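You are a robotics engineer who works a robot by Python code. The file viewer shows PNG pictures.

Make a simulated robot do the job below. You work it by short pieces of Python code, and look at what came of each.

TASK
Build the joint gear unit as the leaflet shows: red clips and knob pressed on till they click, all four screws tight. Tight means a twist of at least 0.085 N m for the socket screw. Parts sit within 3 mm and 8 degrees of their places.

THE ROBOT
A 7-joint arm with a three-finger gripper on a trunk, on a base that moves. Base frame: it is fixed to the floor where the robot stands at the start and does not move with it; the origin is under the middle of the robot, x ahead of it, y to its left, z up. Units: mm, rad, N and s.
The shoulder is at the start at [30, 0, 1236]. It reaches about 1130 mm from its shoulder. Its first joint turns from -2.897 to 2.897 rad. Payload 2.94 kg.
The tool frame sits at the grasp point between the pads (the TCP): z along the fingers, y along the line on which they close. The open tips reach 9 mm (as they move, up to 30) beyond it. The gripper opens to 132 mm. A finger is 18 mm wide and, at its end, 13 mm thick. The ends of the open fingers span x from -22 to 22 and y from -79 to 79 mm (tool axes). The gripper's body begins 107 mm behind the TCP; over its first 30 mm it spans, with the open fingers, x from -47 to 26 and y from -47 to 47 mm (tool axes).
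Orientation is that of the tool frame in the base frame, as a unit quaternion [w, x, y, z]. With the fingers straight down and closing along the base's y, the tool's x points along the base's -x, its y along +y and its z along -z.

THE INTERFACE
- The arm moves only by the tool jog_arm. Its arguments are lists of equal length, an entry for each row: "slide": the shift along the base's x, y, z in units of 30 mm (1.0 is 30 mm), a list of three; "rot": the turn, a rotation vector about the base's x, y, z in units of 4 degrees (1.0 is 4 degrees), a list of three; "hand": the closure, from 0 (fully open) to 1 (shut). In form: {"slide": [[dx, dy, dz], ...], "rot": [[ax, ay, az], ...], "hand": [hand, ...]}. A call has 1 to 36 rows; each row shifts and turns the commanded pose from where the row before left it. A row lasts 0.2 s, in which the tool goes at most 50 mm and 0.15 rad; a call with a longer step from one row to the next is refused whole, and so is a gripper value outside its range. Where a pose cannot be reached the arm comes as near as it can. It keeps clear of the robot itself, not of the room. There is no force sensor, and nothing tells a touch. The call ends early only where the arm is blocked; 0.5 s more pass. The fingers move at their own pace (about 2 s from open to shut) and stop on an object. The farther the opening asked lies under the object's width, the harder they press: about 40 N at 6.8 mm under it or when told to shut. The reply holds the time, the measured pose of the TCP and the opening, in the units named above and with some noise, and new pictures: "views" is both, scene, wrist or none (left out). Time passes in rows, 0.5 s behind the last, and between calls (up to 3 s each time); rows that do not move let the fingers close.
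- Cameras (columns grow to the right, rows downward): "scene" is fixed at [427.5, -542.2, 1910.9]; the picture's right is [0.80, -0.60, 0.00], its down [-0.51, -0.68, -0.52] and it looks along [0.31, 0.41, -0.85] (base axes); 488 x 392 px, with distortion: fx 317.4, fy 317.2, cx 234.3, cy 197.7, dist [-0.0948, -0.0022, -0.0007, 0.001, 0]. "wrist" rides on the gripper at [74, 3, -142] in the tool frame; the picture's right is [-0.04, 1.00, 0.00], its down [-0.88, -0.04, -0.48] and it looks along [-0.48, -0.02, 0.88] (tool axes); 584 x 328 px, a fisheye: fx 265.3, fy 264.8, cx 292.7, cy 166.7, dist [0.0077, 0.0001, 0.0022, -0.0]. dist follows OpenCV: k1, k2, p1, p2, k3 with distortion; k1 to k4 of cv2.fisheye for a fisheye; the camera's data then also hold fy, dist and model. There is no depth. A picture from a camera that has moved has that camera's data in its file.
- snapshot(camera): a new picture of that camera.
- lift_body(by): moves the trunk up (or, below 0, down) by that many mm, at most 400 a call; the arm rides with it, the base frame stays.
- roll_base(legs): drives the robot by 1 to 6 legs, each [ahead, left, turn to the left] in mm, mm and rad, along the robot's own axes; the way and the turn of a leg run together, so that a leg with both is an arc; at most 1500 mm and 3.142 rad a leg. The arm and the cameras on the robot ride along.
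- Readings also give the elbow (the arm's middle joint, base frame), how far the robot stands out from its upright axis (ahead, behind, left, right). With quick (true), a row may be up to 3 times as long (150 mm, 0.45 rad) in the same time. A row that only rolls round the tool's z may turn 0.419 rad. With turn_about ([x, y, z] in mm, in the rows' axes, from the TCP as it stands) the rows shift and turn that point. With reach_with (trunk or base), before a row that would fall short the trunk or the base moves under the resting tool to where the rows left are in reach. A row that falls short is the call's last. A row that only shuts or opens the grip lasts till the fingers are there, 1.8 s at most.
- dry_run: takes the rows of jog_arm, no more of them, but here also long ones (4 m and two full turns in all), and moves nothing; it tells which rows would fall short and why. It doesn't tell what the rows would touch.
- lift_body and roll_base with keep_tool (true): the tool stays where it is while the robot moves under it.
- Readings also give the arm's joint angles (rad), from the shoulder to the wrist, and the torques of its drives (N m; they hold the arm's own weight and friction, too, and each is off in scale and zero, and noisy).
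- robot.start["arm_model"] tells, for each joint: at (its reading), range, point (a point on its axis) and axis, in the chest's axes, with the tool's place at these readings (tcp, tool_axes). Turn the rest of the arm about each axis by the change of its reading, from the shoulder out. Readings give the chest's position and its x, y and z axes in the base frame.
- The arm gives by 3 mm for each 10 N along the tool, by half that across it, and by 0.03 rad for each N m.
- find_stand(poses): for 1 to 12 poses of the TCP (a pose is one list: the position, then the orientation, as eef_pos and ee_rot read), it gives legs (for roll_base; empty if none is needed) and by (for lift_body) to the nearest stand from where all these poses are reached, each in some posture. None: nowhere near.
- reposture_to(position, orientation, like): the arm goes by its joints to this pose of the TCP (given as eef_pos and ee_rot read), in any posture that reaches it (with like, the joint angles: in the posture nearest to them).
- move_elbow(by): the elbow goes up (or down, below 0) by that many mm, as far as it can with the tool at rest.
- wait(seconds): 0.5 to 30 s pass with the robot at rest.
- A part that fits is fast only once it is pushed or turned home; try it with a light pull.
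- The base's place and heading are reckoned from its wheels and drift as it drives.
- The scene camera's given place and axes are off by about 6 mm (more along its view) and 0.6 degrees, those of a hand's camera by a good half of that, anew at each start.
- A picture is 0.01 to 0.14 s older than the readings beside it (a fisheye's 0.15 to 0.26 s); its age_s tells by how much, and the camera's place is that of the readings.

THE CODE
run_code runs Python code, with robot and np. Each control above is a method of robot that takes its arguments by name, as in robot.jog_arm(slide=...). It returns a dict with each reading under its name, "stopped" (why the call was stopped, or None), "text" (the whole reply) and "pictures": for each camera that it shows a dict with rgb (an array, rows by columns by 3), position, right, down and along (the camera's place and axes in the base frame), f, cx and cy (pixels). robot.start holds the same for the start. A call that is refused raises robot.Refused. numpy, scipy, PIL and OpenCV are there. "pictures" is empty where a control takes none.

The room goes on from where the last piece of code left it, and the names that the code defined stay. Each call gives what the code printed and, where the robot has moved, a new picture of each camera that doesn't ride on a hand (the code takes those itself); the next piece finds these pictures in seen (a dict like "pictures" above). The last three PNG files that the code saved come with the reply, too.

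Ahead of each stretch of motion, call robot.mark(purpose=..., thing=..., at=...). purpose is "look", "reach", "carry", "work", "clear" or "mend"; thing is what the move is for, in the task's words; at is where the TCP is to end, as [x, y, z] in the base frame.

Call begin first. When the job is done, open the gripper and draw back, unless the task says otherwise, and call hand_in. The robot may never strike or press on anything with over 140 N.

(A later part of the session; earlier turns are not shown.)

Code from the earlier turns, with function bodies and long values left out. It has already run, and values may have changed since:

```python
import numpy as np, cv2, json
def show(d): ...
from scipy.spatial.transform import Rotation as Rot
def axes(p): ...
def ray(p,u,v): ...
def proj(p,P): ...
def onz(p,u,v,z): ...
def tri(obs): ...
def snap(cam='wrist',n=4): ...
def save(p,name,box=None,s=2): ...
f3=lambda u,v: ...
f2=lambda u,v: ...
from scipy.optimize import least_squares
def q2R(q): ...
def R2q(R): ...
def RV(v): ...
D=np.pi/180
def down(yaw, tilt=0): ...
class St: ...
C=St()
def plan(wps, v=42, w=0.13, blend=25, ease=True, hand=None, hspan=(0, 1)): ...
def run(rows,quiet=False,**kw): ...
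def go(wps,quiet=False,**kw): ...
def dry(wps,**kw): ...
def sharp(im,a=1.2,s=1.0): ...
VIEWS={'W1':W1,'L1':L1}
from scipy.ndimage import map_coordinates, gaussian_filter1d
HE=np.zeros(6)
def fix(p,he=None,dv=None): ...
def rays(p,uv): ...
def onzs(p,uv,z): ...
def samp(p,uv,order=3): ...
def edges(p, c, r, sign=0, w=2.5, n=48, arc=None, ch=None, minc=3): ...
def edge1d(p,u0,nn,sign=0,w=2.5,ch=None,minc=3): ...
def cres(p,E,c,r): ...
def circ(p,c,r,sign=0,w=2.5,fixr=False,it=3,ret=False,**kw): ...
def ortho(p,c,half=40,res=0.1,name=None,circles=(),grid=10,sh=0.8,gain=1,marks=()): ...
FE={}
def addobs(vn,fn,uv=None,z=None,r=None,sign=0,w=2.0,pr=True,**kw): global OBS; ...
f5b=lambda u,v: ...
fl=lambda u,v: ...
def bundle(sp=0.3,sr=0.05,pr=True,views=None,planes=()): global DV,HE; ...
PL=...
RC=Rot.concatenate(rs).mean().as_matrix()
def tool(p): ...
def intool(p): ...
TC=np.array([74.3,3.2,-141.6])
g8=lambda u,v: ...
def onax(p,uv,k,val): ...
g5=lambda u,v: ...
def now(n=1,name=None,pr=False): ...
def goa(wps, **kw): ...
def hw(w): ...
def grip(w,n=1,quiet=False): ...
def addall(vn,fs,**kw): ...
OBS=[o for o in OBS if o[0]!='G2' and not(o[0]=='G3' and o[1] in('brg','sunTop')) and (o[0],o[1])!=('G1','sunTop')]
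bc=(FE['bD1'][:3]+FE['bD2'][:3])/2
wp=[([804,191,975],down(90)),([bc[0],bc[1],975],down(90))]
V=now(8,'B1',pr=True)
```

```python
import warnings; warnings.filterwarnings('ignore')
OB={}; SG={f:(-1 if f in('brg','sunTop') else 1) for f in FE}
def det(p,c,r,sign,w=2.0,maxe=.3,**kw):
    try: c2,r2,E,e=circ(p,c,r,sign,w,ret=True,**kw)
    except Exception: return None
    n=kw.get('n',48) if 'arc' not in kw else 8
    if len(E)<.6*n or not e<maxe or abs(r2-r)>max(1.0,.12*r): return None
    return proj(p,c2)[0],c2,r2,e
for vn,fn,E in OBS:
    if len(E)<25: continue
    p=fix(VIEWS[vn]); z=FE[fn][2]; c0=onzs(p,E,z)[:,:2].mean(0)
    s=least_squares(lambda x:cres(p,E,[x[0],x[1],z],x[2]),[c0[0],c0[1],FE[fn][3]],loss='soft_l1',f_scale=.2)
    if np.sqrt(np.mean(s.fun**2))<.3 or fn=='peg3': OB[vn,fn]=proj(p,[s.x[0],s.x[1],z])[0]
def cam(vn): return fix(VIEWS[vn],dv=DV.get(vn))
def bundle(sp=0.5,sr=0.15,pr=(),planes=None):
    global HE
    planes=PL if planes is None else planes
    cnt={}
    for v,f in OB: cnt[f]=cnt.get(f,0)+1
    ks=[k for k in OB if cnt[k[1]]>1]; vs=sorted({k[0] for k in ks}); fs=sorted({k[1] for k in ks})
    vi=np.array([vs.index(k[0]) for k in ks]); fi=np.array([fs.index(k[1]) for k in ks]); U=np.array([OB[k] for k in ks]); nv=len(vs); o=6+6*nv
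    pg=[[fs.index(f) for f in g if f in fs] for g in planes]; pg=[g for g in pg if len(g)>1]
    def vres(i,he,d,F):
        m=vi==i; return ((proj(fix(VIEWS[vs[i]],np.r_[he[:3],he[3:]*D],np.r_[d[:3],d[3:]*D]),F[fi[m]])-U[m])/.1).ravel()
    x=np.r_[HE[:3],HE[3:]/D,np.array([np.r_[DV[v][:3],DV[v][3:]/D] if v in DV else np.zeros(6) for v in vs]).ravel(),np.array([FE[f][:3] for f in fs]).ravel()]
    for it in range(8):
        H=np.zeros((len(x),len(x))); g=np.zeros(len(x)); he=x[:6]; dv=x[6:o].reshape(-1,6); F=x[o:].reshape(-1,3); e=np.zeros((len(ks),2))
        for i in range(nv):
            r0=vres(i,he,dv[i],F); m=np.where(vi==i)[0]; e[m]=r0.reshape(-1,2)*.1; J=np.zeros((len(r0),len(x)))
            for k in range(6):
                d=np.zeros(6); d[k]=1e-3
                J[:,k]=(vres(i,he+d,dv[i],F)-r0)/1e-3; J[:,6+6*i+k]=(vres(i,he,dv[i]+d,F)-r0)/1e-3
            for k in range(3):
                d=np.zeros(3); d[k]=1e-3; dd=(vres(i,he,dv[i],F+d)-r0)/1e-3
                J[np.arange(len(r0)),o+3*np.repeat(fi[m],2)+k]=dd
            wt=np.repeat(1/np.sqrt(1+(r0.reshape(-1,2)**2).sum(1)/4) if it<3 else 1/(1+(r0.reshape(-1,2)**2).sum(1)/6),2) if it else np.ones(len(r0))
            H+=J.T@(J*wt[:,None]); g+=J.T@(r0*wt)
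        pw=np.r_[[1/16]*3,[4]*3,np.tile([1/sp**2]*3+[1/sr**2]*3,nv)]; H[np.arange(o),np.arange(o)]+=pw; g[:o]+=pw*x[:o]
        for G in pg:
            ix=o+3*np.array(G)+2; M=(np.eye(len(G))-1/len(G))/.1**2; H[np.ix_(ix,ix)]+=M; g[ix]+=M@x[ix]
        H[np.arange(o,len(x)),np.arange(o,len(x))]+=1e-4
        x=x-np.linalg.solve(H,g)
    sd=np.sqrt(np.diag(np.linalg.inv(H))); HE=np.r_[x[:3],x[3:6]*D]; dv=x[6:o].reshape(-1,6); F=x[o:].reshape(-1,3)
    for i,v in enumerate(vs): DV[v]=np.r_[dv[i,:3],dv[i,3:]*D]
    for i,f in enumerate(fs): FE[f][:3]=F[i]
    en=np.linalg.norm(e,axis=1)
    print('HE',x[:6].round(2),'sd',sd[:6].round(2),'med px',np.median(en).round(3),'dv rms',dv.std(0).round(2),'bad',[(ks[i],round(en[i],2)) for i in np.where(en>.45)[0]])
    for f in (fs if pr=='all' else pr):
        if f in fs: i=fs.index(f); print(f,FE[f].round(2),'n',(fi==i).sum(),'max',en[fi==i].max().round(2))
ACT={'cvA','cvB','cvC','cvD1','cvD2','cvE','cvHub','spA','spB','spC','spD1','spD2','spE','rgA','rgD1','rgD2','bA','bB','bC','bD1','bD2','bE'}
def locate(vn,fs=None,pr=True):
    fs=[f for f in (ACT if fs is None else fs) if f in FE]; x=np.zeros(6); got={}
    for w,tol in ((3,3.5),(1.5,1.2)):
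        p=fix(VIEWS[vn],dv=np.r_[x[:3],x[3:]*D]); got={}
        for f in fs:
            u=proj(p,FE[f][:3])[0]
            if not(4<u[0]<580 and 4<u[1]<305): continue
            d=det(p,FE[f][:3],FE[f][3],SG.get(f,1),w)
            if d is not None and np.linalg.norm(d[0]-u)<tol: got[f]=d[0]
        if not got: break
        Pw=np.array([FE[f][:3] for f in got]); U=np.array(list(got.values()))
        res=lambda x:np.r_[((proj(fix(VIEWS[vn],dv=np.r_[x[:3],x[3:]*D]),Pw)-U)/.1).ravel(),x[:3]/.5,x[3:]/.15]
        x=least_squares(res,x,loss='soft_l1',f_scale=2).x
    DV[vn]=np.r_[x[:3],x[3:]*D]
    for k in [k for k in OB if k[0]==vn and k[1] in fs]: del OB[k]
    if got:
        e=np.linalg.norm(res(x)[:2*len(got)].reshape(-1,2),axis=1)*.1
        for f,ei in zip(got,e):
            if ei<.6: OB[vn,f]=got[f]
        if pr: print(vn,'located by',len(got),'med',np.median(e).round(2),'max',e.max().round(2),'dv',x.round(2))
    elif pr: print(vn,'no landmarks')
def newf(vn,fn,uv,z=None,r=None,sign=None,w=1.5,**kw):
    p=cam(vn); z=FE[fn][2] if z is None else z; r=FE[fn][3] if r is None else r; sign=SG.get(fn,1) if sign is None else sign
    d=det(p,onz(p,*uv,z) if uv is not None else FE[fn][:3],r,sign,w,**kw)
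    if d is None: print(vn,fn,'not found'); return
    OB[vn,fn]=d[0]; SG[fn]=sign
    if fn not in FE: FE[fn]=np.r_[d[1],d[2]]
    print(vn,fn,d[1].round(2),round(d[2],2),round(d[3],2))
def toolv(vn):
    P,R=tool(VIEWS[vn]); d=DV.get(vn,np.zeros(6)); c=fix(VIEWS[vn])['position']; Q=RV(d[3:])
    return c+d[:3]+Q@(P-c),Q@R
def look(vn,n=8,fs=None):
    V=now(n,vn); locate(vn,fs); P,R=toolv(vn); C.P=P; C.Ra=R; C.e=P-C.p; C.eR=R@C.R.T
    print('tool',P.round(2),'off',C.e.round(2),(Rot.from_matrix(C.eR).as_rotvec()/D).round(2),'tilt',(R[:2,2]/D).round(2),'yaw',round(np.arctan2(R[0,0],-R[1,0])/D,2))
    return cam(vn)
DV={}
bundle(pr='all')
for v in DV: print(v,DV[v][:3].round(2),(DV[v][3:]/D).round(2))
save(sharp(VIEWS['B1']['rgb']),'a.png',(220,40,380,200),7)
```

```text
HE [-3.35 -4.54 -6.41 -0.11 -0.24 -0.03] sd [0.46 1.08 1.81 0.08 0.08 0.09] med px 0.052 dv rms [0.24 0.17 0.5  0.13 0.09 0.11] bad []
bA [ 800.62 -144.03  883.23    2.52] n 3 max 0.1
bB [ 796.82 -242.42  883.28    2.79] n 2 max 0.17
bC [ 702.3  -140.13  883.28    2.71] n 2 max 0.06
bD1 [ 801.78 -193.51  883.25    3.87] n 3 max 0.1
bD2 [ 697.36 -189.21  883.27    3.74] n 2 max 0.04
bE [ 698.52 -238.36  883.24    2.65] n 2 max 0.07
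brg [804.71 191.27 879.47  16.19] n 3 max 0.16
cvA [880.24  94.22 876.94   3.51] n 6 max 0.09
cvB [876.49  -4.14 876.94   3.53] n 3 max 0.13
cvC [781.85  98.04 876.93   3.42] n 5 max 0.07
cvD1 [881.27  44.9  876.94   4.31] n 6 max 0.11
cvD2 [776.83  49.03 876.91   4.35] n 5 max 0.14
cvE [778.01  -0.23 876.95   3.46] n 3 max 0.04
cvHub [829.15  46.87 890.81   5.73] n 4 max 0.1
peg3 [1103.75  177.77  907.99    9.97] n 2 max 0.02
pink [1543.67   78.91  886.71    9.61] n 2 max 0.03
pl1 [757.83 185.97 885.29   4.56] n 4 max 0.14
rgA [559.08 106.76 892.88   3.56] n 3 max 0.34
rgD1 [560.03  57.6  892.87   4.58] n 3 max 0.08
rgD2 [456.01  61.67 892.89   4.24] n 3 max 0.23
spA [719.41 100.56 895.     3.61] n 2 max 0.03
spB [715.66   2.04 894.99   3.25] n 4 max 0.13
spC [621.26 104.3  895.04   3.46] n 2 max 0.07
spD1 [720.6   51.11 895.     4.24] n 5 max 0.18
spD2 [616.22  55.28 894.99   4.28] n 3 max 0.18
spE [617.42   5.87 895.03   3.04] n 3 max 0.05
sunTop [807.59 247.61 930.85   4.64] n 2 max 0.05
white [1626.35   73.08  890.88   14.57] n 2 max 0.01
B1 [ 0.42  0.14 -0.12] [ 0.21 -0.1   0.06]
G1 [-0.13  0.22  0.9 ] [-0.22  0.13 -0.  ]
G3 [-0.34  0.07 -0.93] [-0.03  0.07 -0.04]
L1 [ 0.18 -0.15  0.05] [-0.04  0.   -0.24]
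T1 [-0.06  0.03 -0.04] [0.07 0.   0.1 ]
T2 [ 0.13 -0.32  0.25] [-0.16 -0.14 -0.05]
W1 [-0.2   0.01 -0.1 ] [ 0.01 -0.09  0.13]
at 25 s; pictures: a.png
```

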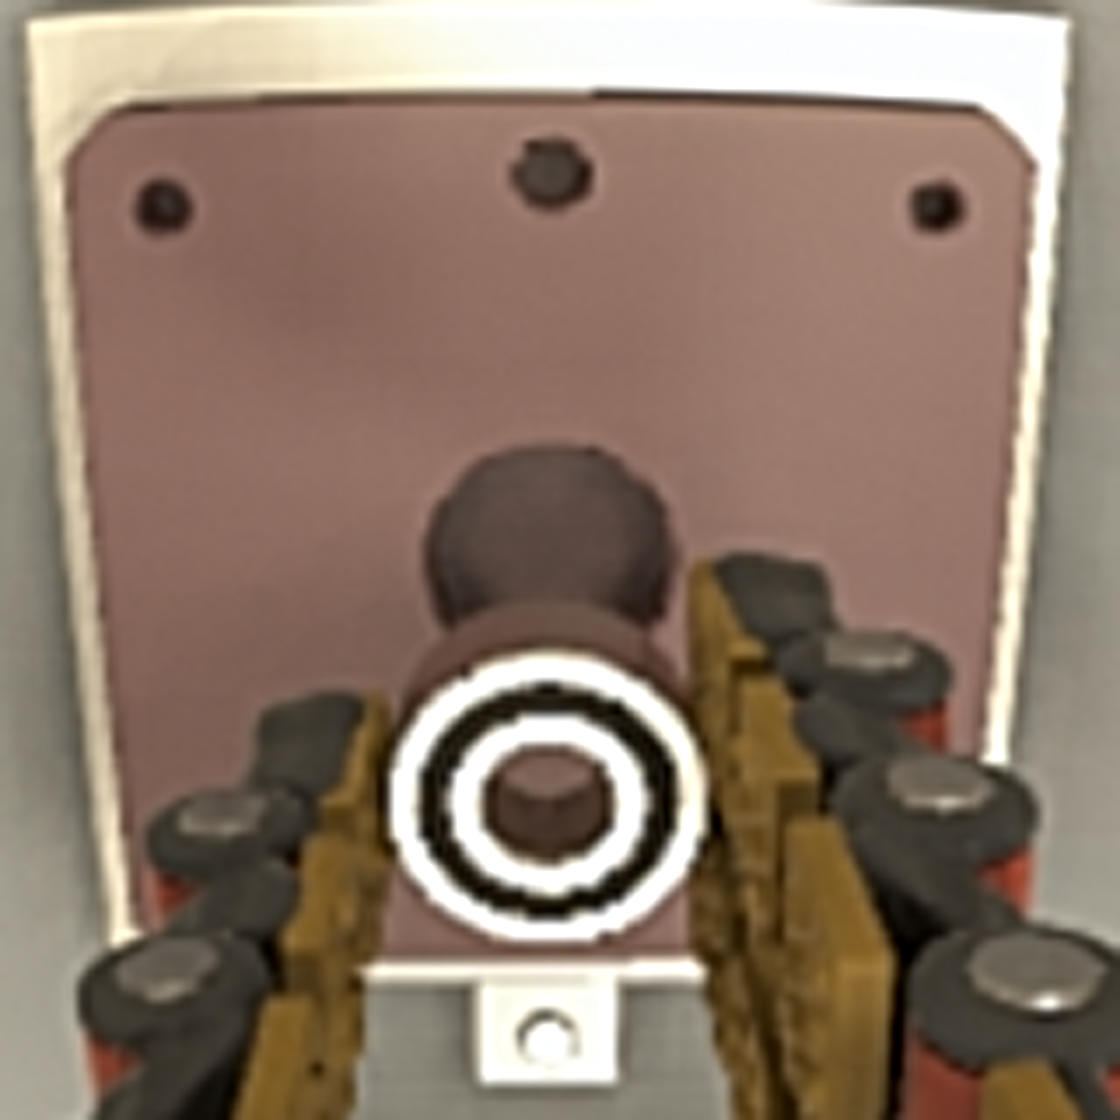

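```python
def plate(pre):
    nm={'A':(1,1),'B':(1,-1),'C':(-1,1),'E':(-1,-1)}
    def res(x):
        o=[]; R2=RV([0,0,x[2]*D])[:2,:2]
        for k,s in nm.items():
            if pre+k in FE: o+=list(x[:2]+R2@(np.array(s)*x[3])-FE[pre+k][:2])
        for k,s in (('D1',1),('D2',-1)):
            if pre+k in FE: o+=list(x[:2]+R2@np.array([s*x[4],0])-FE[pre+k][:2])
        return o
    s=least_squares(res,[*FE[pre+'D1'][:2],0,49,52]); return s.x,np.abs(s.fun).max()
for pre in('b','cv','sp','rg'): print(pre,*plate(pre))
BC=plate('b')[0][:2]; BYAW=plate('b')[0][2]; ZB=FE['bD1'][2]
p=cam('B1'); print('bore',circ(p,[*BC,ZB],16.3,1,arc=[(-100,100)]))
P,R=toolv('G3'); zt=(R.T@(FE['brg'][:3]-P))[2]; print('top in tool',zt)
for vn in('G3','B1'):
    pt=intool(VIEWS[vn]); print(vn,[circ(pt,[0,0,zt],r_,s_) for r_,s_ in((16,-1),(6,1))])
pt=intool(VIEWS['B1']); hc=circ(pt,[0,0,zt],16,-1)[0]
for hgt in (12,13,14,15,16): print(hgt,circ(pt,[hc[0],hc[1],zt+hgt],16,1,w=1.5,fixr=True,arc=[(-55,55)],minc=1.5)[0].round(2))
ortho(cam('W1'),[*BC,ZB],half=25,res=.07,name='a.png',circles=[(*BC,16.3)],gain=1.5)
for dep in (8,10,12,14): print(dep,circ(cam('W1'),[*BC,ZB-dep],16.3,-1,w=1.5,fixr=True,arc=[(130,230)],minc=1.5)[0].round(2))
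```

```text
b [ 749.56630567 -191.2788492    -2.28386708   49.19401782   52.25282236] 0.1529830951004385
cv [829.11455143  46.97171866  -2.23923568  49.2246879   52.2646874 ] 0.10726976203352478
sp [668.42722773  53.19403134  -2.22451127  49.20463498  52.23321004] 0.11190332200730779
rg [508.03189458  59.62176155  -2.26101066  49.13351398  52.05240398] 0.029585647972311335
bore (array([ 749.45529258, -191.16547953,  883.24812117]), np.float64(16.924731228155427), 0.31, 27)
top in tool 20.680911026268518
G3 [(array([ 0.80173732, -0.51227499, 20.68091103]), np.float64(15.90717673508223), 0.27, 48), (array([ 0.66137527, -0.54251434, 20.68091103]), np.float64(6.758930436439745), 0.15, 48)]
B1 [(array([ 0.77991066, -0.56838525, 20.68091103]), np.float64(15.854086808906498), 0.18, 48), (array([ 0.74054286, -0.52494054, 20.68091103]), np.float64(6.776097005286592), 0.15, 48)]
12 [ 2.24 -0.26 32.68]
13 [ 1.47 -0.69 33.68]
14 [ 1.13 -0.74 34.68]
15 [ 0.82 -0.71 35.68]
16 [ 0.54 -0.69 36.68]
8 [ 751.86 -191.12  875.25]
10 [ 750.46 -191.13  873.25]
12 [ 749.12 -191.09  871.25]
14 [ 747.76 -190.95  869.25]
at 25 s; pictures: a.png
```

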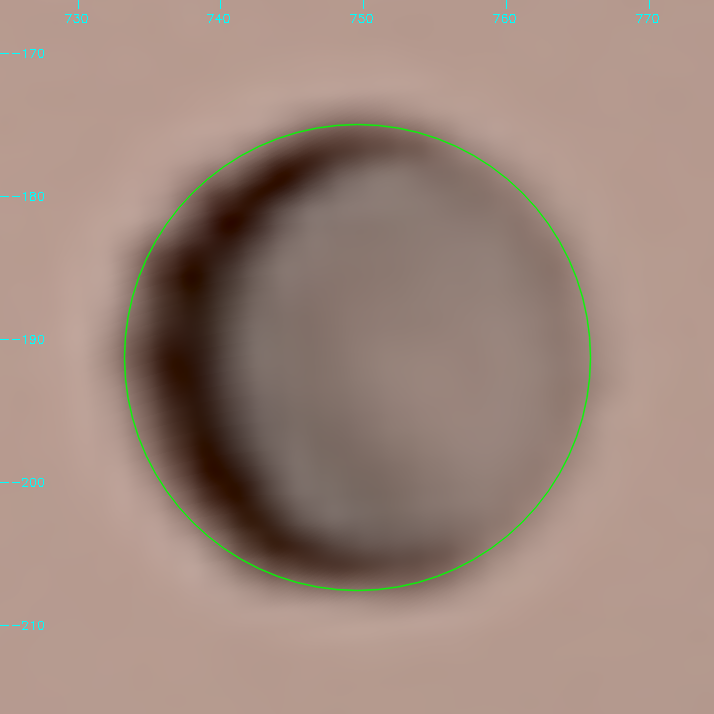

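```python
HE0=HE.copy()
P,R=toolv('B1'); C.e=P-C.p; C.eR=R@C.R.T; print(C.e)
hp=np.array([0.78,-0.55,35.7]); Rd=down(90)
def tgt(T,hp,Rd): return np.array(T,float)-Rd@hp
goa([(tgt([*BC,ZB+3],hp,Rd),Rd)],v=25)
p=look('B2'); print('bottom',(C.P+C.Ra@hp-[*BC,ZB]).round(2))
save(sharp(p['rgb']),'a.png',(200,30,400,220),5)
```

```text
[-2.42714938 -0.84881941  1.96471545]
t 25.7 pos [749.8, -191.7, 921.8] err [-1.4 -0.7  1.8] rot err [ 0.16 -0.16 -0.16] grip 30.6  {"joints allow a turn about the tool's z of": [5.061, -1.396]}
B2 located by 16 med 0.13 max 0.65 dv [-1.71 -0.49 -0.12 -0.01 -0.1   0.13]
tool [ 748.46 -193.77  922.58] off [-2.75 -2.79  2.6 ] [ 0.11 -0.45 -0.02] tilt [ 0.06 -0.05] yaw 90.03
bottom [-0.29 -1.97  3.63]
at 26 s; pictures: scene, a.png
```

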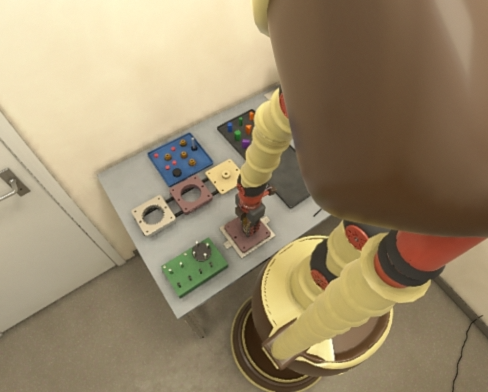

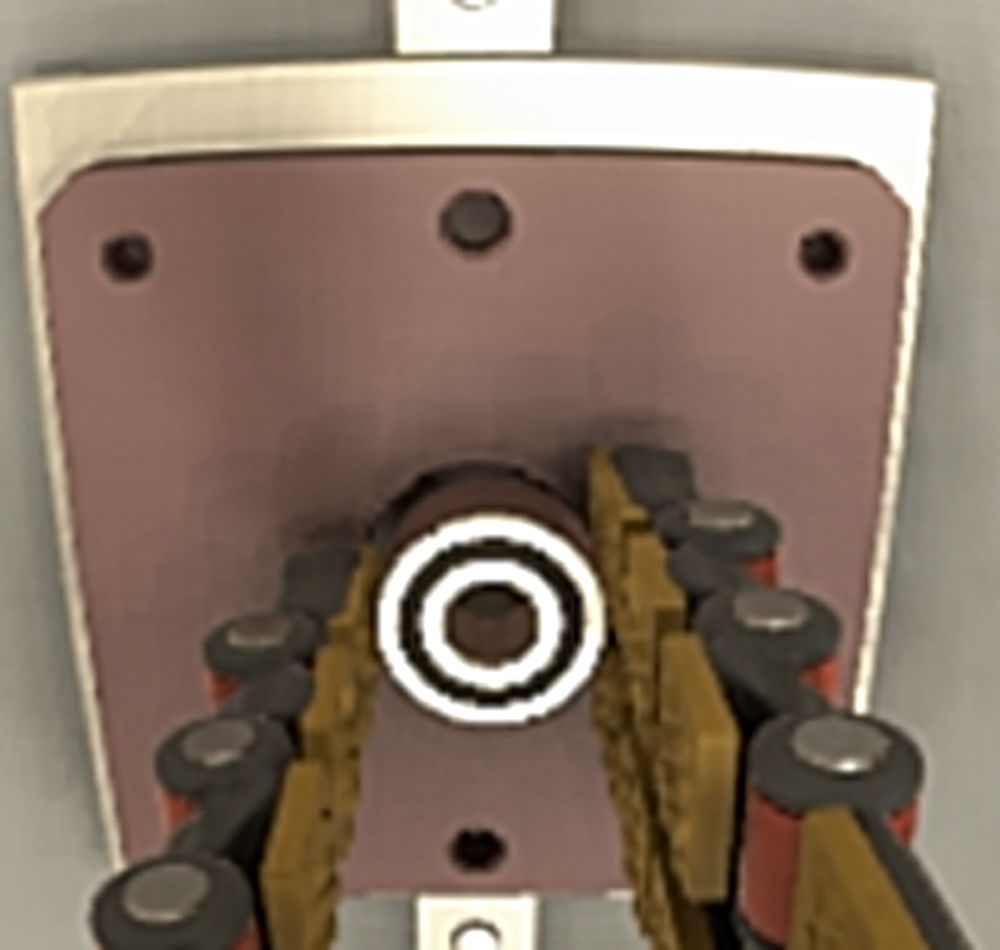

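```python
print(tool(VIEWS['B2'])[0])
p=look('B2b'); print(tool(VIEWS['B2b'])[0])
goa([(tgt([*BC,ZB+1.5],hp,Rd),Rd)],v=25)
p=look('B3'); print(tool(VIEWS['B3'])[0]); print('bottom',(C.P+C.Ra@hp-[*BC,ZB]).round(2))
save(sharp(p['rgb']),'a.png',(200,30,400,220),5)
```

```text
[ 749.90606217 -193.06395612  922.85015   ]
B2b located by 16 med 0.12 max 0.63 dv [-1.67 -0.45 -0.13 -0.02 -0.1   0.13]
tool [ 748.48 -193.75  922.58] off [-2.73 -2.77  2.6 ] [ 0.11 -0.44 -0.01] tilt [ 0.06 -0.06] yaw 90.03
[ 749.90606217 -193.06395612  922.85015   ]
t 26.3 pos [749.3, -188.9, 920.2] err [-2.2  0.2  2.4] rot err [-0.01 -0.21 -0.13] grip 30.6  {"joints allow a turn about the tool's z of": [5.236, -1.396]}
B3 located by 5 med 0.05 max 0.09 dv [ 0.1  -4.38  0.11 -0.12 -0.09  0.11]
tool [ 749.3  -192.76  921.15] off [-2.22 -3.7   3.3 ] [-0.14 -0.48  0.02] tilt [ 0.04 -0.25] yaw 90.03
[ 748.96785211 -187.91520591  921.16471689]
bottom [ 0.54 -1.09  2.2 ]
at 26 s; pictures: scene, a.png
```

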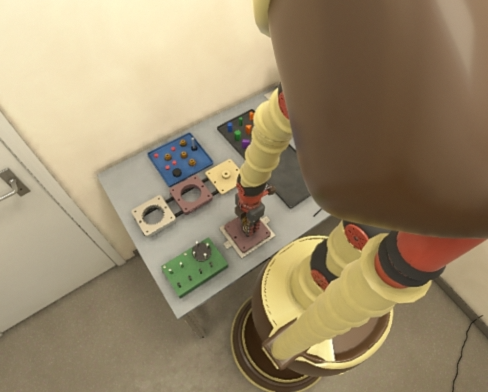

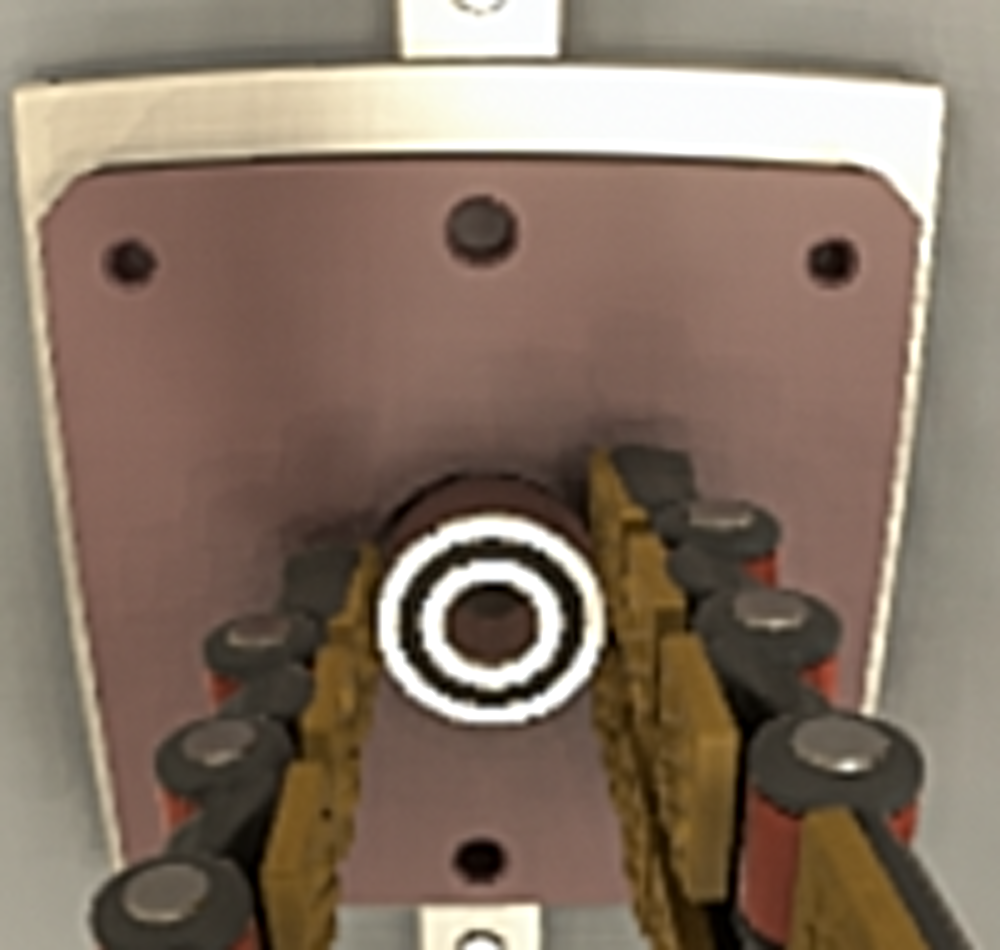

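```python
for k in [k for k in OB if k[0] in('B2','B2b','B3')]: del OB[k]
for i in range(4):
    r=robot.wait(seconds=0.5); print(r['clock'],r['eef_pos'],r['chest position'])
    p=look('B4%d'%i); print(' reported',tool(VIEWS['B4%d'%i])[0].round(2),'bottom',(C.P+C.Ra@hp-[*BC,ZB]).round(2))
save(sharp(p['rgb']),'a.png',(200,30,400,220),5)
```

```text
26.8 [749.3, -188.9, 920.1] [747.8, -531.5, 1238.7]
B40 located by 14 med 0.09 max 0.17 dv [ 0.06 -4.8  -0.33 -0.06 -0.07  0.11]
tool [ 749.21 -193.06  920.64] off [-2.31 -4.    2.79] [-0.1  -0.46  0.02] tilt [ 0.01 -0.2 ] yaw 90.03
 reported [ 748.97 -187.95  921.06] bottom [ 0.43 -1.36  1.69]
27.3 [749.6, -190.0, 920.6] [747.7, -531.9, 1238.4]
B41 located by 15 med 0.16 max 0.44 dv [ 0.12 -2.42 -1.23 -0.25 -0.02  0.02]
tool [ 749.01 -192.56  920.72] off [-2.51 -3.5   2.87] [-0.13 -0.48  0.01] tilt [ 0.04 -0.24] yaw 90.02
 reported [ 748.84 -189.49  921.98] bottom [ 0.24 -0.88  1.77]
27.8 [749.6, -190.0, 920.5] [747.7, -531.8, 1238.4]
B42 located by 15 med 0.14 max 0.5 dv [ 0.12 -2.2  -1.28 -0.31 -0.03  0.03]
tool [ 749.04 -192.48  920.56] off [-2.49 -3.42  2.71] [-0.19 -0.49  0.01] tilt [ 0.05 -0.29] yaw 90.03
 reported [ 748.84 -189.45  921.88] bottom [ 0.28 -0.83  1.61]
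28.3 [749.6, -190.0, 920.5] [747.7, -531.8, 1238.4]
B43 located by 15 med 0.14 max 0.51 dv [ 0.15 -2.27 -1.23 -0.32 -0.02  0.03]
tool [ 749.06 -192.49  920.61] off [-2.46 -3.43  2.76] [-0.2  -0.49  0.02] tilt [ 0.04 -0.3 ] yaw 90.03
 reported [ 748.85 -189.36  921.88] bottom [ 0.3  -0.85  1.66]
at 28 s; pictures: scene, a.png
```

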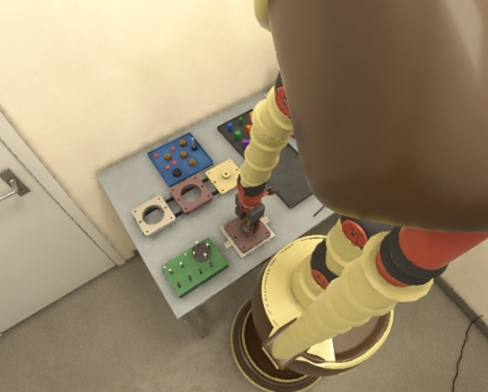

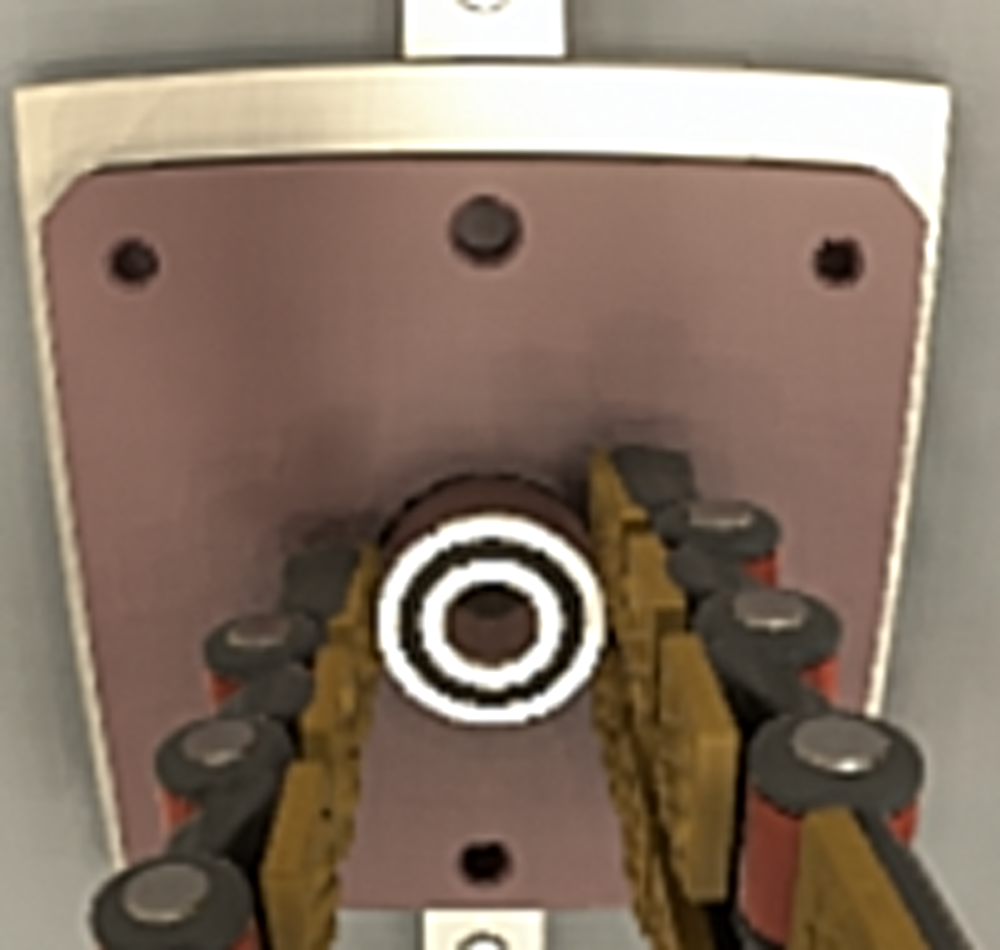

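```python
import inspect
FP=[(g5(603,350),(22,66.1,9)),(g5(586,468),(4,66.1,9)),(g5(582,527),(-4,66.1,9)),(g5(560,634),(-22,66.1,9)),(f3(594,467),(9,-66.1,9)),(f3(607,530),(-9,-66.1,9)),
    (g8(362,278),(9,-22.2,None)),(g8(378,425),(-9,-22.2,None)),(g8(875,122),(22,22.2,None)),(g8(868,398),(-4,22.2,None)),(g8(868,550),(-22,22.2,None))]
def fingerfit():
    q=dict(VIEWS['T2']); q['position']=TC.copy(); q['right'],q['down'],q['along']=RC.T
    def res(x):
        p=fix(q,np.r_[x[:3],HE[3:]]); return (proj(p,[[a,b,x[3] if c is None else c] for _,(a,b,c) in FP])-np.array([u for u,_ in FP])).ravel()
    s=least_squares(res,[*HE[:3],29],loss='soft_l1',f_scale=.5); print('finger fit',s.x.round(2),fix(q,np.r_[s.x[:3],HE[3:]])['position'].round(2),np.abs(s.fun).max().round(1)); return s.x[:3]
HEP=np.r_[fingerfit(),0,0,0]; HEW=np.array([1/.05**2]*3+[4]*3)
def bundle(sp=1.3,sr=0.17,pr=(),planes=None):
    global HE
    planes=PL if planes is None else planes
    cnt={}
    for v,f in OB: cnt[f]=cnt.get(f,0)+1
    ks=[k for k in OB if cnt[k[1]]>1]; vs=sorted({k[0] for k in ks}); fs=sorted({k[1] for k in ks})
    vi=np.array([vs.index(k[0]) for k in ks]); fi=np.array([fs.index(k[1]) for k in ks]); U=np.array([OB[k] for k in ks]); nv=len(vs); o=6+6*nv
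    pg=[[fs.index(f) for f in g if f in fs] for g in planes]; pg=[g for g in pg if len(g)>1]
    def vres(i,he,d,F):
        m=vi==i; return ((proj(fix(VIEWS[vs[i]],np.r_[he[:3],he[3:]*D],np.r_[d[:3],d[3:]*D]),F[fi[m]])-U[m])/.1).ravel()
    x=np.r_[HE[:3],HE[3:]/D,np.array([np.r_[DV[v][:3],DV[v][3:]/D] if v in DV else np.zeros(6) for v in vs]).ravel(),np.array([FE[f][:3] for f in fs]).ravel()]
    for it in range(8):
        H=np.zeros((len(x),len(x))); g=np.zeros(len(x)); he=x[:6]; dv=x[6:o].reshape(-1,6); F=x[o:].reshape(-1,3); e=np.zeros((len(ks),2))
        for i in range(nv):
            r0=vres(i,he,dv[i],F); m=np.where(vi==i)[0]; e[m]=r0.reshape(-1,2)*.1; J=np.zeros((len(r0),len(x)))
            for k in range(6):
                d=np.zeros(6); d[k]=1e-3
                J[:,k]=(vres(i,he+d,dv[i],F)-r0)/1e-3; J[:,6+6*i+k]=(vres(i,he,dv[i]+d,F)-r0)/1e-3
            for k in range(3):
                d=np.zeros(3); d[k]=1e-3; dd=(vres(i,he,dv[i],F+d)-r0)/1e-3
                J[np.arange(len(r0)),o+3*np.repeat(fi[m],2)+k]=dd
            wt=np.repeat(1/np.sqrt(1+(r0.reshape(-1,2)**2).sum(1)/4) if it<3 else 1/(1+(r0.reshape(-1,2)**2).sum(1)/6),2) if it else np.ones(len(r0))
            nz=np.where(np.abs(J).sum(0)>0)[0]; Jn=J[:,nz]; H[np.ix_(nz,nz)]+=Jn.T@(Jn*wt[:,None]); g[nz]+=Jn.T@(r0*wt)
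        pw=np.r_[HEW,np.tile([1/sp**2]*3+[1/sr**2]*3,nv)]; H[np.arange(o),np.arange(o)]+=pw; g[:o]+=pw*(x[:o]-np.r_[HEP,np.zeros(o-6)])
        for G in pg:
            ix=o+3*np.array(G)+2; M=(np.eye(len(G))-1/len(G))/.1**2; H[np.ix_(ix,ix)]+=M; g[ix]+=M@x[ix]
        H[np.arange(o,len(x)),np.arange(o,len(x))]+=1e-4
        x=x-np.linalg.solve(H,g)
    sd=np.sqrt(np.diag(np.linalg.inv(H))); HE=np.r_[x[:3],x[3:6]*D]; dv=x[6:o].reshape(-1,6); F=x[o:].reshape(-1,3)
    for i,v in enumerate(vs): DV[v]=np.r_[dv[i,:3],dv[i,3:]*D]
    for i,f in enumerate(fs): FE[f][:3]=F[i]
    en=np.linalg.norm(e,axis=1)
    print('HE',x[:6].round(2),'sd',sd[3:6].round(2),'med px',np.median(en).round(3),'dv rms',dv.std(0).round(2),'bad',[(ks[i],round(float(en[i]),2)) for i in np.where(en>.45)[0]])
    for f in (fs if pr=='all' else pr):
        if f in fs: i=fs.index(f); print(f,FE[f].round(2),'n',(fi==i).sum(),'max',en[fi==i].max().round(2))
def coarse(p,c,r,sign,W=9):
    g=p.get('grad')
    a=np.linspace(0,2*np.pi,20,endpoint=False); e=np.stack([np.cos(a),np.sin(a),0*a],1); u0=proj(p,c+r*e); uc=proj(p,c)[0]
    n=u0-uc; n/=np.linalg.norm(n,axis=1)[:,None]
    s=np.arange(-W,W+.1,.5); S=np.stack(np.meshgrid(s,s),-1).reshape(-1,2); uv=(u0[None]+S[:,None]).reshape(-1,2)
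    gx=map_coordinates(g[0],[uv[:,1],uv[:,0]],order=1).reshape(len(S),-1); gy=map_coordinates(g[1],[uv[:,1],uv[:,0]],order=1).reshape(len(S),-1)
    v=sign*(gx*n[:,0]+gy*n[:,1]); sc=np.percentile(v,25,axis=1)+.2*v.mean(1); k=sc.argmax()
    return (uc+S[k]) if np.percentile(v[k],25)>3 else None
def locate(vn,fs=None,pr=True):
    fs=[f for f in (ACT if fs is None else fs) if f in FE]; x=np.zeros(6); got={}
    gray=cv2.GaussianBlur(VIEWS[vn]['rgb'].mean(2),(0,0),.6); gy,gx=np.gradient(gray)
    for stage in range(3):
        p=fix(VIEWS[vn],dv=np.r_[x[:3],x[3:]*D]); p['grad']=(gx,gy); got={}
        for f in fs:
            u=proj(p,FE[f][:3])[0]
            if not(4<u[0]<580 and 4<u[1]<305): continue
            if stage==0:
                d=coarse(p,FE[f][:3],FE[f][3],SG.get(f,1))
                if d is not None: got[f]=d
            else:
                d=det(p,FE[f][:3],FE[f][3],SG.get(f,1),1.5)
                if d is not None and np.linalg.norm(d[0]-u)<1.5: got[f]=d[0]
        if not got: break
        Pw=np.array([FE[f][:3] for f in got]); U=np.array(list(got.values())); sg=.5 if stage==0 else .1
        res=lambda x:np.r_[((proj(fix(VIEWS[vn],dv=np.r_[x[:3],x[3:]*D]),Pw)-U)/sg).ravel(),x[:3]/2,x[3:]/.2]
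        x=least_squares(res,x,loss='soft_l1',f_scale=1.5).x; x=least_squares(res,x,loss='cauchy',f_scale=2.5).x
    DV[vn]=np.r_[x[:3],x[3:]*D]
    for k in [k for k in OB if k[0]==vn and k[1] in fs]: del OB[k]
    if got:
        e=np.linalg.norm(res(x)[:2*len(got)].reshape(-1,2),axis=1)*.1
        for f,ei in zip(got,e):
            if ei<.6: OB[vn,f]=got[f]
        if pr: print(vn,'located by',len(got),'med',np.median(e).round(2),'max',e.max().round(2),'dv',x.round(2))
    elif pr: print(vn,'no landmarks')
for k in [k for k in OB if k[0] in('B40','B41','B42')]: del OB[k]
for v in('B2','B43'): locate(v)
for i in range(2):
    bundle(); HEP=np.r_[fingerfit(),0,0,0]
bundle(pr=['bD1','cvD1','spD1','rgD1','brg'])
for v in DV: print(v,DV[v][:3].round(2),(DV[v][3:]/D).round(2))
```

```text
finger fit [-2.46 -4.38 -2.66 29.41] [  79.52    0.96 -141.85] 4.2
B2 located by 16 med 0.11 max 0.65 dv [-1.84 -0.59 -0.23  0.02 -0.12  0.12]
B43 located by 15 med 0.09 max 0.79 dv [-0.06 -2.81 -1.59 -0.2  -0.06  0.  ]
HE [-2.47 -4.38 -2.66 -0.04 -0.11 -0.21] sd [0.07 0.09 0.11] med px 0.06 dv rms [0.89 1.05 0.75 0.13 0.09 0.06] bad []
finger fit [-2.86 -4.02 -2.67 29.15] [  79.23    0.55 -142.03] 4.1
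HE [-2.86 -4.03 -2.68 -0.04 -0.11 -0.2 ] sd [0.07 0.09 0.11] med px 0.058 dv rms [1.04 1.02 0.75 0.13 0.09 0.06] bad []
finger fit [-2.86 -4.04 -2.67 29.17] [  79.24    0.55 -142.02] 4.1
HE [-2.86 -4.04 -2.68 -0.04 -0.11 -0.2 ] sd [0.07 0.09 0.11] med px 0.058 dv rms [1.03 1.02 0.75 0.13 0.09 0.06] bad []
bD1 [ 801.07 -192.54  881.25    3.87] n 3 max 0.1
cvD1 [879.69  45.37 874.96   4.31] n 8 max 0.11
spD1 [719.41  51.11 892.84   4.24] n 7 max 0.18
rgD1 [559.36  57.14 890.62   4.58] n 5 max 0.08
brg [802.91 191.11 877.4   16.19] n 3 max 0.15
B1 [1.7  1.46 0.07] [ 0.27 -0.06  0.01]
G1 [-0.18  0.84  1.43] [-0.22  0.13 -0.02]
G3 [-0.36  0.72 -0.51] [-0.06  0.09 -0.06]
L1 [ 0.34 -0.78 -0.34] [-0.07  0.01 -0.06]
T1 [-1.4  -1.39  0.06] [ 0.04 -0.06  0.08]
T2 [0.24 0.16 0.52] [-0.14 -0.1  -0.09]
W1 [-1.4  -0.41 -0.18] [ 0.05 -0.16  0.08]
B2 [-0.45  0.95  0.4 ] [ 0.01 -0.07  0.08]
B2b [-1.67 -0.45 -0.13] [-0.02 -0.1   0.13]
B3 [ 0.1  -4.38  0.11] [-0.12 -0.09  0.11]
B40 [ 0.06 -4.8  -0.33] [-0.06 -0.07  0.11]
B41 [ 0.12 -2.42 -1.23] [-0.25 -0.02  0.02]
B42 [ 0.12 -2.2  -1.28] [-0.31 -0.03  0.03]
B43 [ 1.51 -1.55 -1.46] [-0.09 -0.01 -0.01]
at 28 s; pictures: none, as the robot has not moved
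```

```python
for f in('bD1','bD2'): FE[f][3]=4.6
for f in('bA','bB','bC','bE'): FE[f][3]=3.3
for f in('cvA','cvB','cvC','cvE','spA','spB','spC','spE','rgA'): FE[f][3]=3.4
for v in('B1','B2','B43'): locate(v)
bundle(pr=['bD1','bD2','bA','bB'])
BC=plate('b')[0][:2]; BYAW=plate('b')[0][2]; ZB=FE['bD1'][2]; print(plate('b'))
P,R=toolv('G3'); zt=(R.T@(FE['brg'][:3]-P))[2]; hc=circ(intool(VIEWS['B43']),[0,0,zt],6.7,1)[0]; print(hc)
hp=hc+[0,0,15]
def look(vn,n=6,fs=None,wait=0.5):
    if wait: robot.wait(seconds=wait)
    V=now(n,vn); locate(vn,fs); P,R=toolv(vn); C.P=P; C.Ra=R; C.e=P-C.p; C.eR=R@C.R.T
    print('tool',P.round(2),'off',C.e.round(2),'tilt',(R[:2,2]/D).round(2),'yaw',round(np.arctan2(R[0,0],-R[1,0])/D,2))
    return cam(vn)
def nudge(d,rot=(0,0,0),n=1,hand=None,quiet=False,**kw):
    h=C.h if hand is None else hand
    return run(dict(slide=[(np.array(d,float)/30/n).tolist()]*n,rot=[(np.array(rot,float)/4/n).tolist()]*n,hand=[h]*n),quiet=quiet,**kw)
P,R=toolv('B43'); d=P+R@hp-[*BC,ZB]; print('bottom',d.round(2))
robot.mark(purpose='work',thing='bearing',at=[*BC,911])
nudge([-d[0],-d[1],-d[2]+.3])
p=look('B5'); d=C.P+C.Ra@hp-[*BC,ZB]; print('bottom',d.round(2))
```

```text
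B1 located by 19 med 0.06 max 0.14 dv [ 1.71  1.45  0.07  0.27 -0.06  0.01]
B2 located by 16 med 0.11 max 0.57 dv [-0.58  0.82  0.38  0.03 -0.09  0.06]
B43 located by 16 med 0.09 max 0.73 dv [ 1.29 -1.38 -1.29 -0.14 -0.02 -0.04]
HE [-2.86 -4.04 -2.68 -0.03 -0.11 -0.2 ] sd [0.07 0.09 0.11] med px 0.062 dv rms [1.04 1.   0.74 0.14 0.09 0.06] bad [(('B2', 'cvA'), 0.53)]
bD1 [ 801.26 -192.55  881.38    4.6 ] n 4 max 0.12
bD2 [ 697.04 -188.63  881.39    4.6 ] n 3 max 0.09
bA [ 799.93 -143.23  881.35    3.3 ] n 3 max 0.1
bB [ 796.42 -241.23  881.41    3.3 ] n 2 max 0.17
(array([ 749.16828304, -190.45999474,   -2.11027257,   49.02211927,   52.14577544]), np.float64(0.16952183450570146))
[-1.00374319  0.23903682 23.10923572]
bottom [ 0.16 -0.9   0.93]
t 29.2 pos [749.2, -188.9, 918.6] err [-2.2 -0.7  1.4] rot err [-0.01 -0.21 -0.13] grip 30.6  {"joints allow a turn about the tool's z of": [5.236, -1.396]}
B5 located by 16 med 0.11 max 0.72 dv [ 0.71 -0.31  0.19 -0.06  0.01  0.08]
tool [ 750.22 -189.89  919.53] off [-1.13 -1.73  2.3 ] tilt [ 0.04 -0.21] yaw 89.96
bottom [0.08 0.19 0.04]
at 30 s; pictures: scene
```

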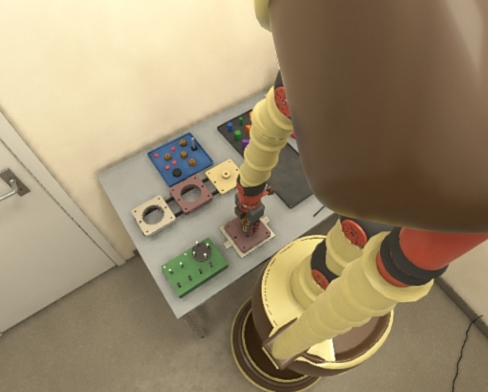

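```python
nudge([0,0,-8],n=3)
p=look('B6'); d=C.P+C.Ra@hp-[*BC,ZB]; print('bottom',d.round(2))
print(circ(intool(VIEWS['B6']),[0,0,zt],6.7,1), C.last['joint torques'])
save(sharp(p['rgb']),'a.png',(200,30,400,220),5)
```

```text
t 30.4 pos [749.0, -189.1, 913.8] err [-2.4 -0.9  4.6] rot err [ 0.11 -0.21 -0.13] grip 30.6  {"joints allow a turn about the tool's z of": [6.283, -1.396]}
B6 located by 17 med 0.16 max 0.6 dv [ 1.19 -1.38 -0.55  0.02 -0.1   0.03]
tool [ 749.87 -190.03  913.1 ] off [-1.49 -1.87  3.88] tilt [0.11 0.02] yaw 89.91
bottom [-0.23  0.2  -6.39]
(array([-1.00544226,  0.25694372, 23.10923572]), np.float64(6.690142287363163), 0.15, 48) [-0.6, -14.59, -13.17, -6.3, 0.09, -0.72, -0.12]
at 31 s; pictures: scene, a.png
```

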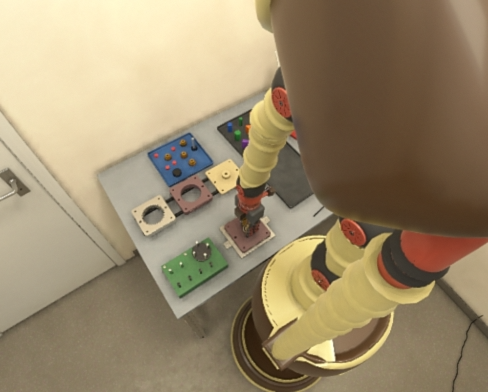

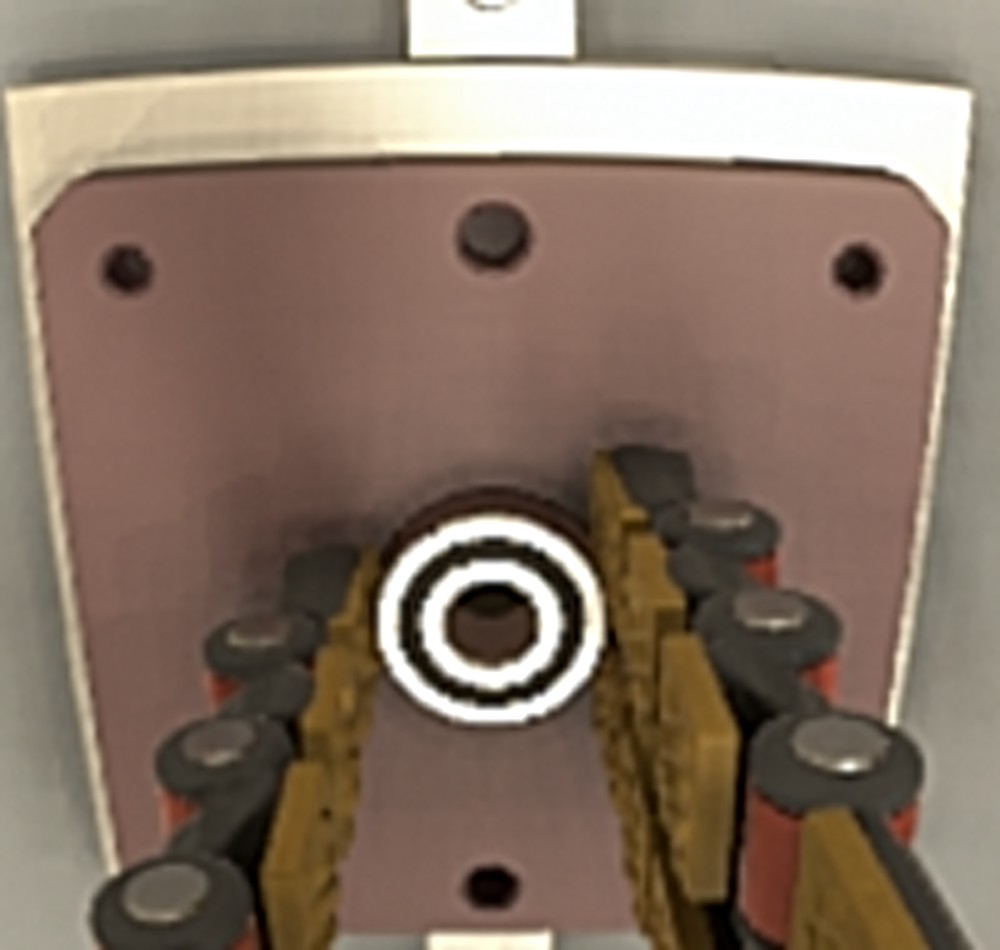

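```python
nudge([0,0,-5],n=2)
p=look('B7'); d=C.P+C.Ra@hp-[*BC,ZB]; print('bottom',d.round(2))
print(circ(intool(VIEWS['B7']),[0,0,zt],6.7,1), C.last['joint torques'])
save(sharp(p['rgb']),'a.png',(200,30,400,220),5)
```

```text
t 31.5 pos [749.0, -189.1, 913.8] err [-2.4 -0.9  9.6] rot err [ 0.11 -0.33 -0.13] grip 30.6  {"joints allow a turn about the tool's z of": [6.283, -1.396]}
B7 located by 17 med 0.16 max 0.57 dv [ 0.95 -1.46 -0.49  0.05 -0.17  0.02]
tool [ 749.82 -189.99  913.  ] off [-1.53 -1.83  8.77] tilt [0.15 0.02] yaw 89.9
bottom [-0.25  0.24 -6.49]
(array([-0.99320767,  0.2709781 , 23.10923572]), np.float64(6.692659667184278), 0.15, 48) [-0.57, -10.88, -10.69, -5.63, 0.01, -1.27, -0.07]
at 32 s; pictures: scene, a.png
```

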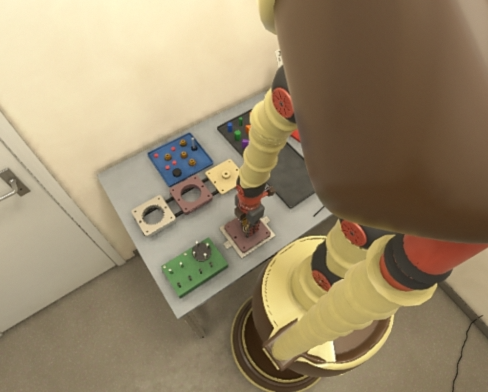

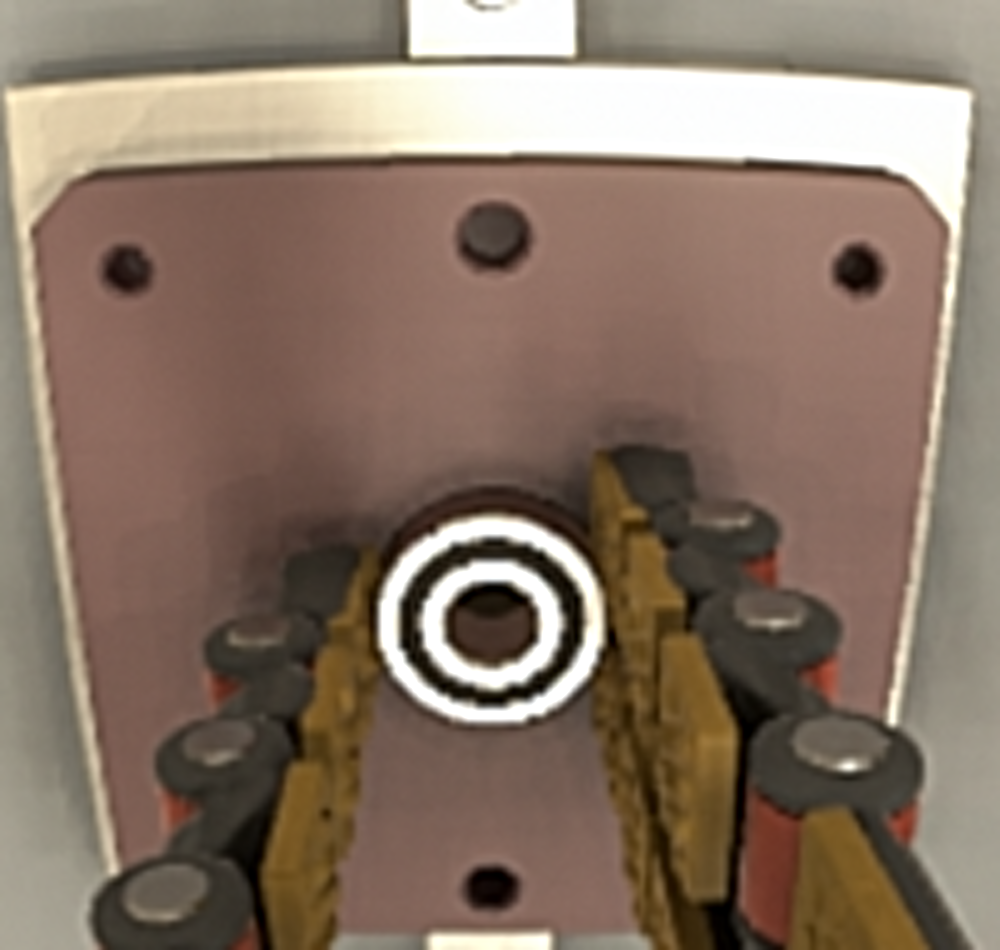

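```python
run(dict(slide=[[0,0,3.5/30],[0,0,3.5/30],[0,0,0]],rot=[[0,0,0]]*3,hand=[C.h,C.h,hw(38)]))
p=look('B8')
def zfit(p,c,r,sign,zs,**kw):
    o=[(z,)+circ(p,[c[0],c[1],z],r,sign,**kw) for z in zs]
    for z,cc,rr,e,n in o: print(' z',round(z,1),(cc[:2]-np.array(c[:2])).round(2),round(rr,2),e,n)
zfit(p,BC,6.7,1,[ZB+8,ZB+6,ZB+4],w=3.5)
save(sharp(p['rgb']),'a.png',(200,30,400,220),5)
```

```text
t 33.5 pos [749.9, -187.2, 913.6] err [-1.5  1.   2.4] rot err [-0.01 -0.1  -0.13] grip 38.3  {"joints allow a turn about the tool's z of": [6.109, -1.396]}
B8 located by 15 med 0.13 max 0.69 dv [-0.19 -1.46 -0.5  -0.02 -0.13 -0.13]
tool [ 749.91 -189.17  914.37] off [-1.44 -1.    3.15] tilt [ 0.  -0.2] yaw 89.94
 z 889.4 [0.13 0.82] 6.71 0.18 48
 z 887.4 [-0.82  0.82] 6.79 0.18 48
 z 885.4 [-1.78  0.81] 6.87 0.19 48
at 34 s; pictures: scene, a.png
```

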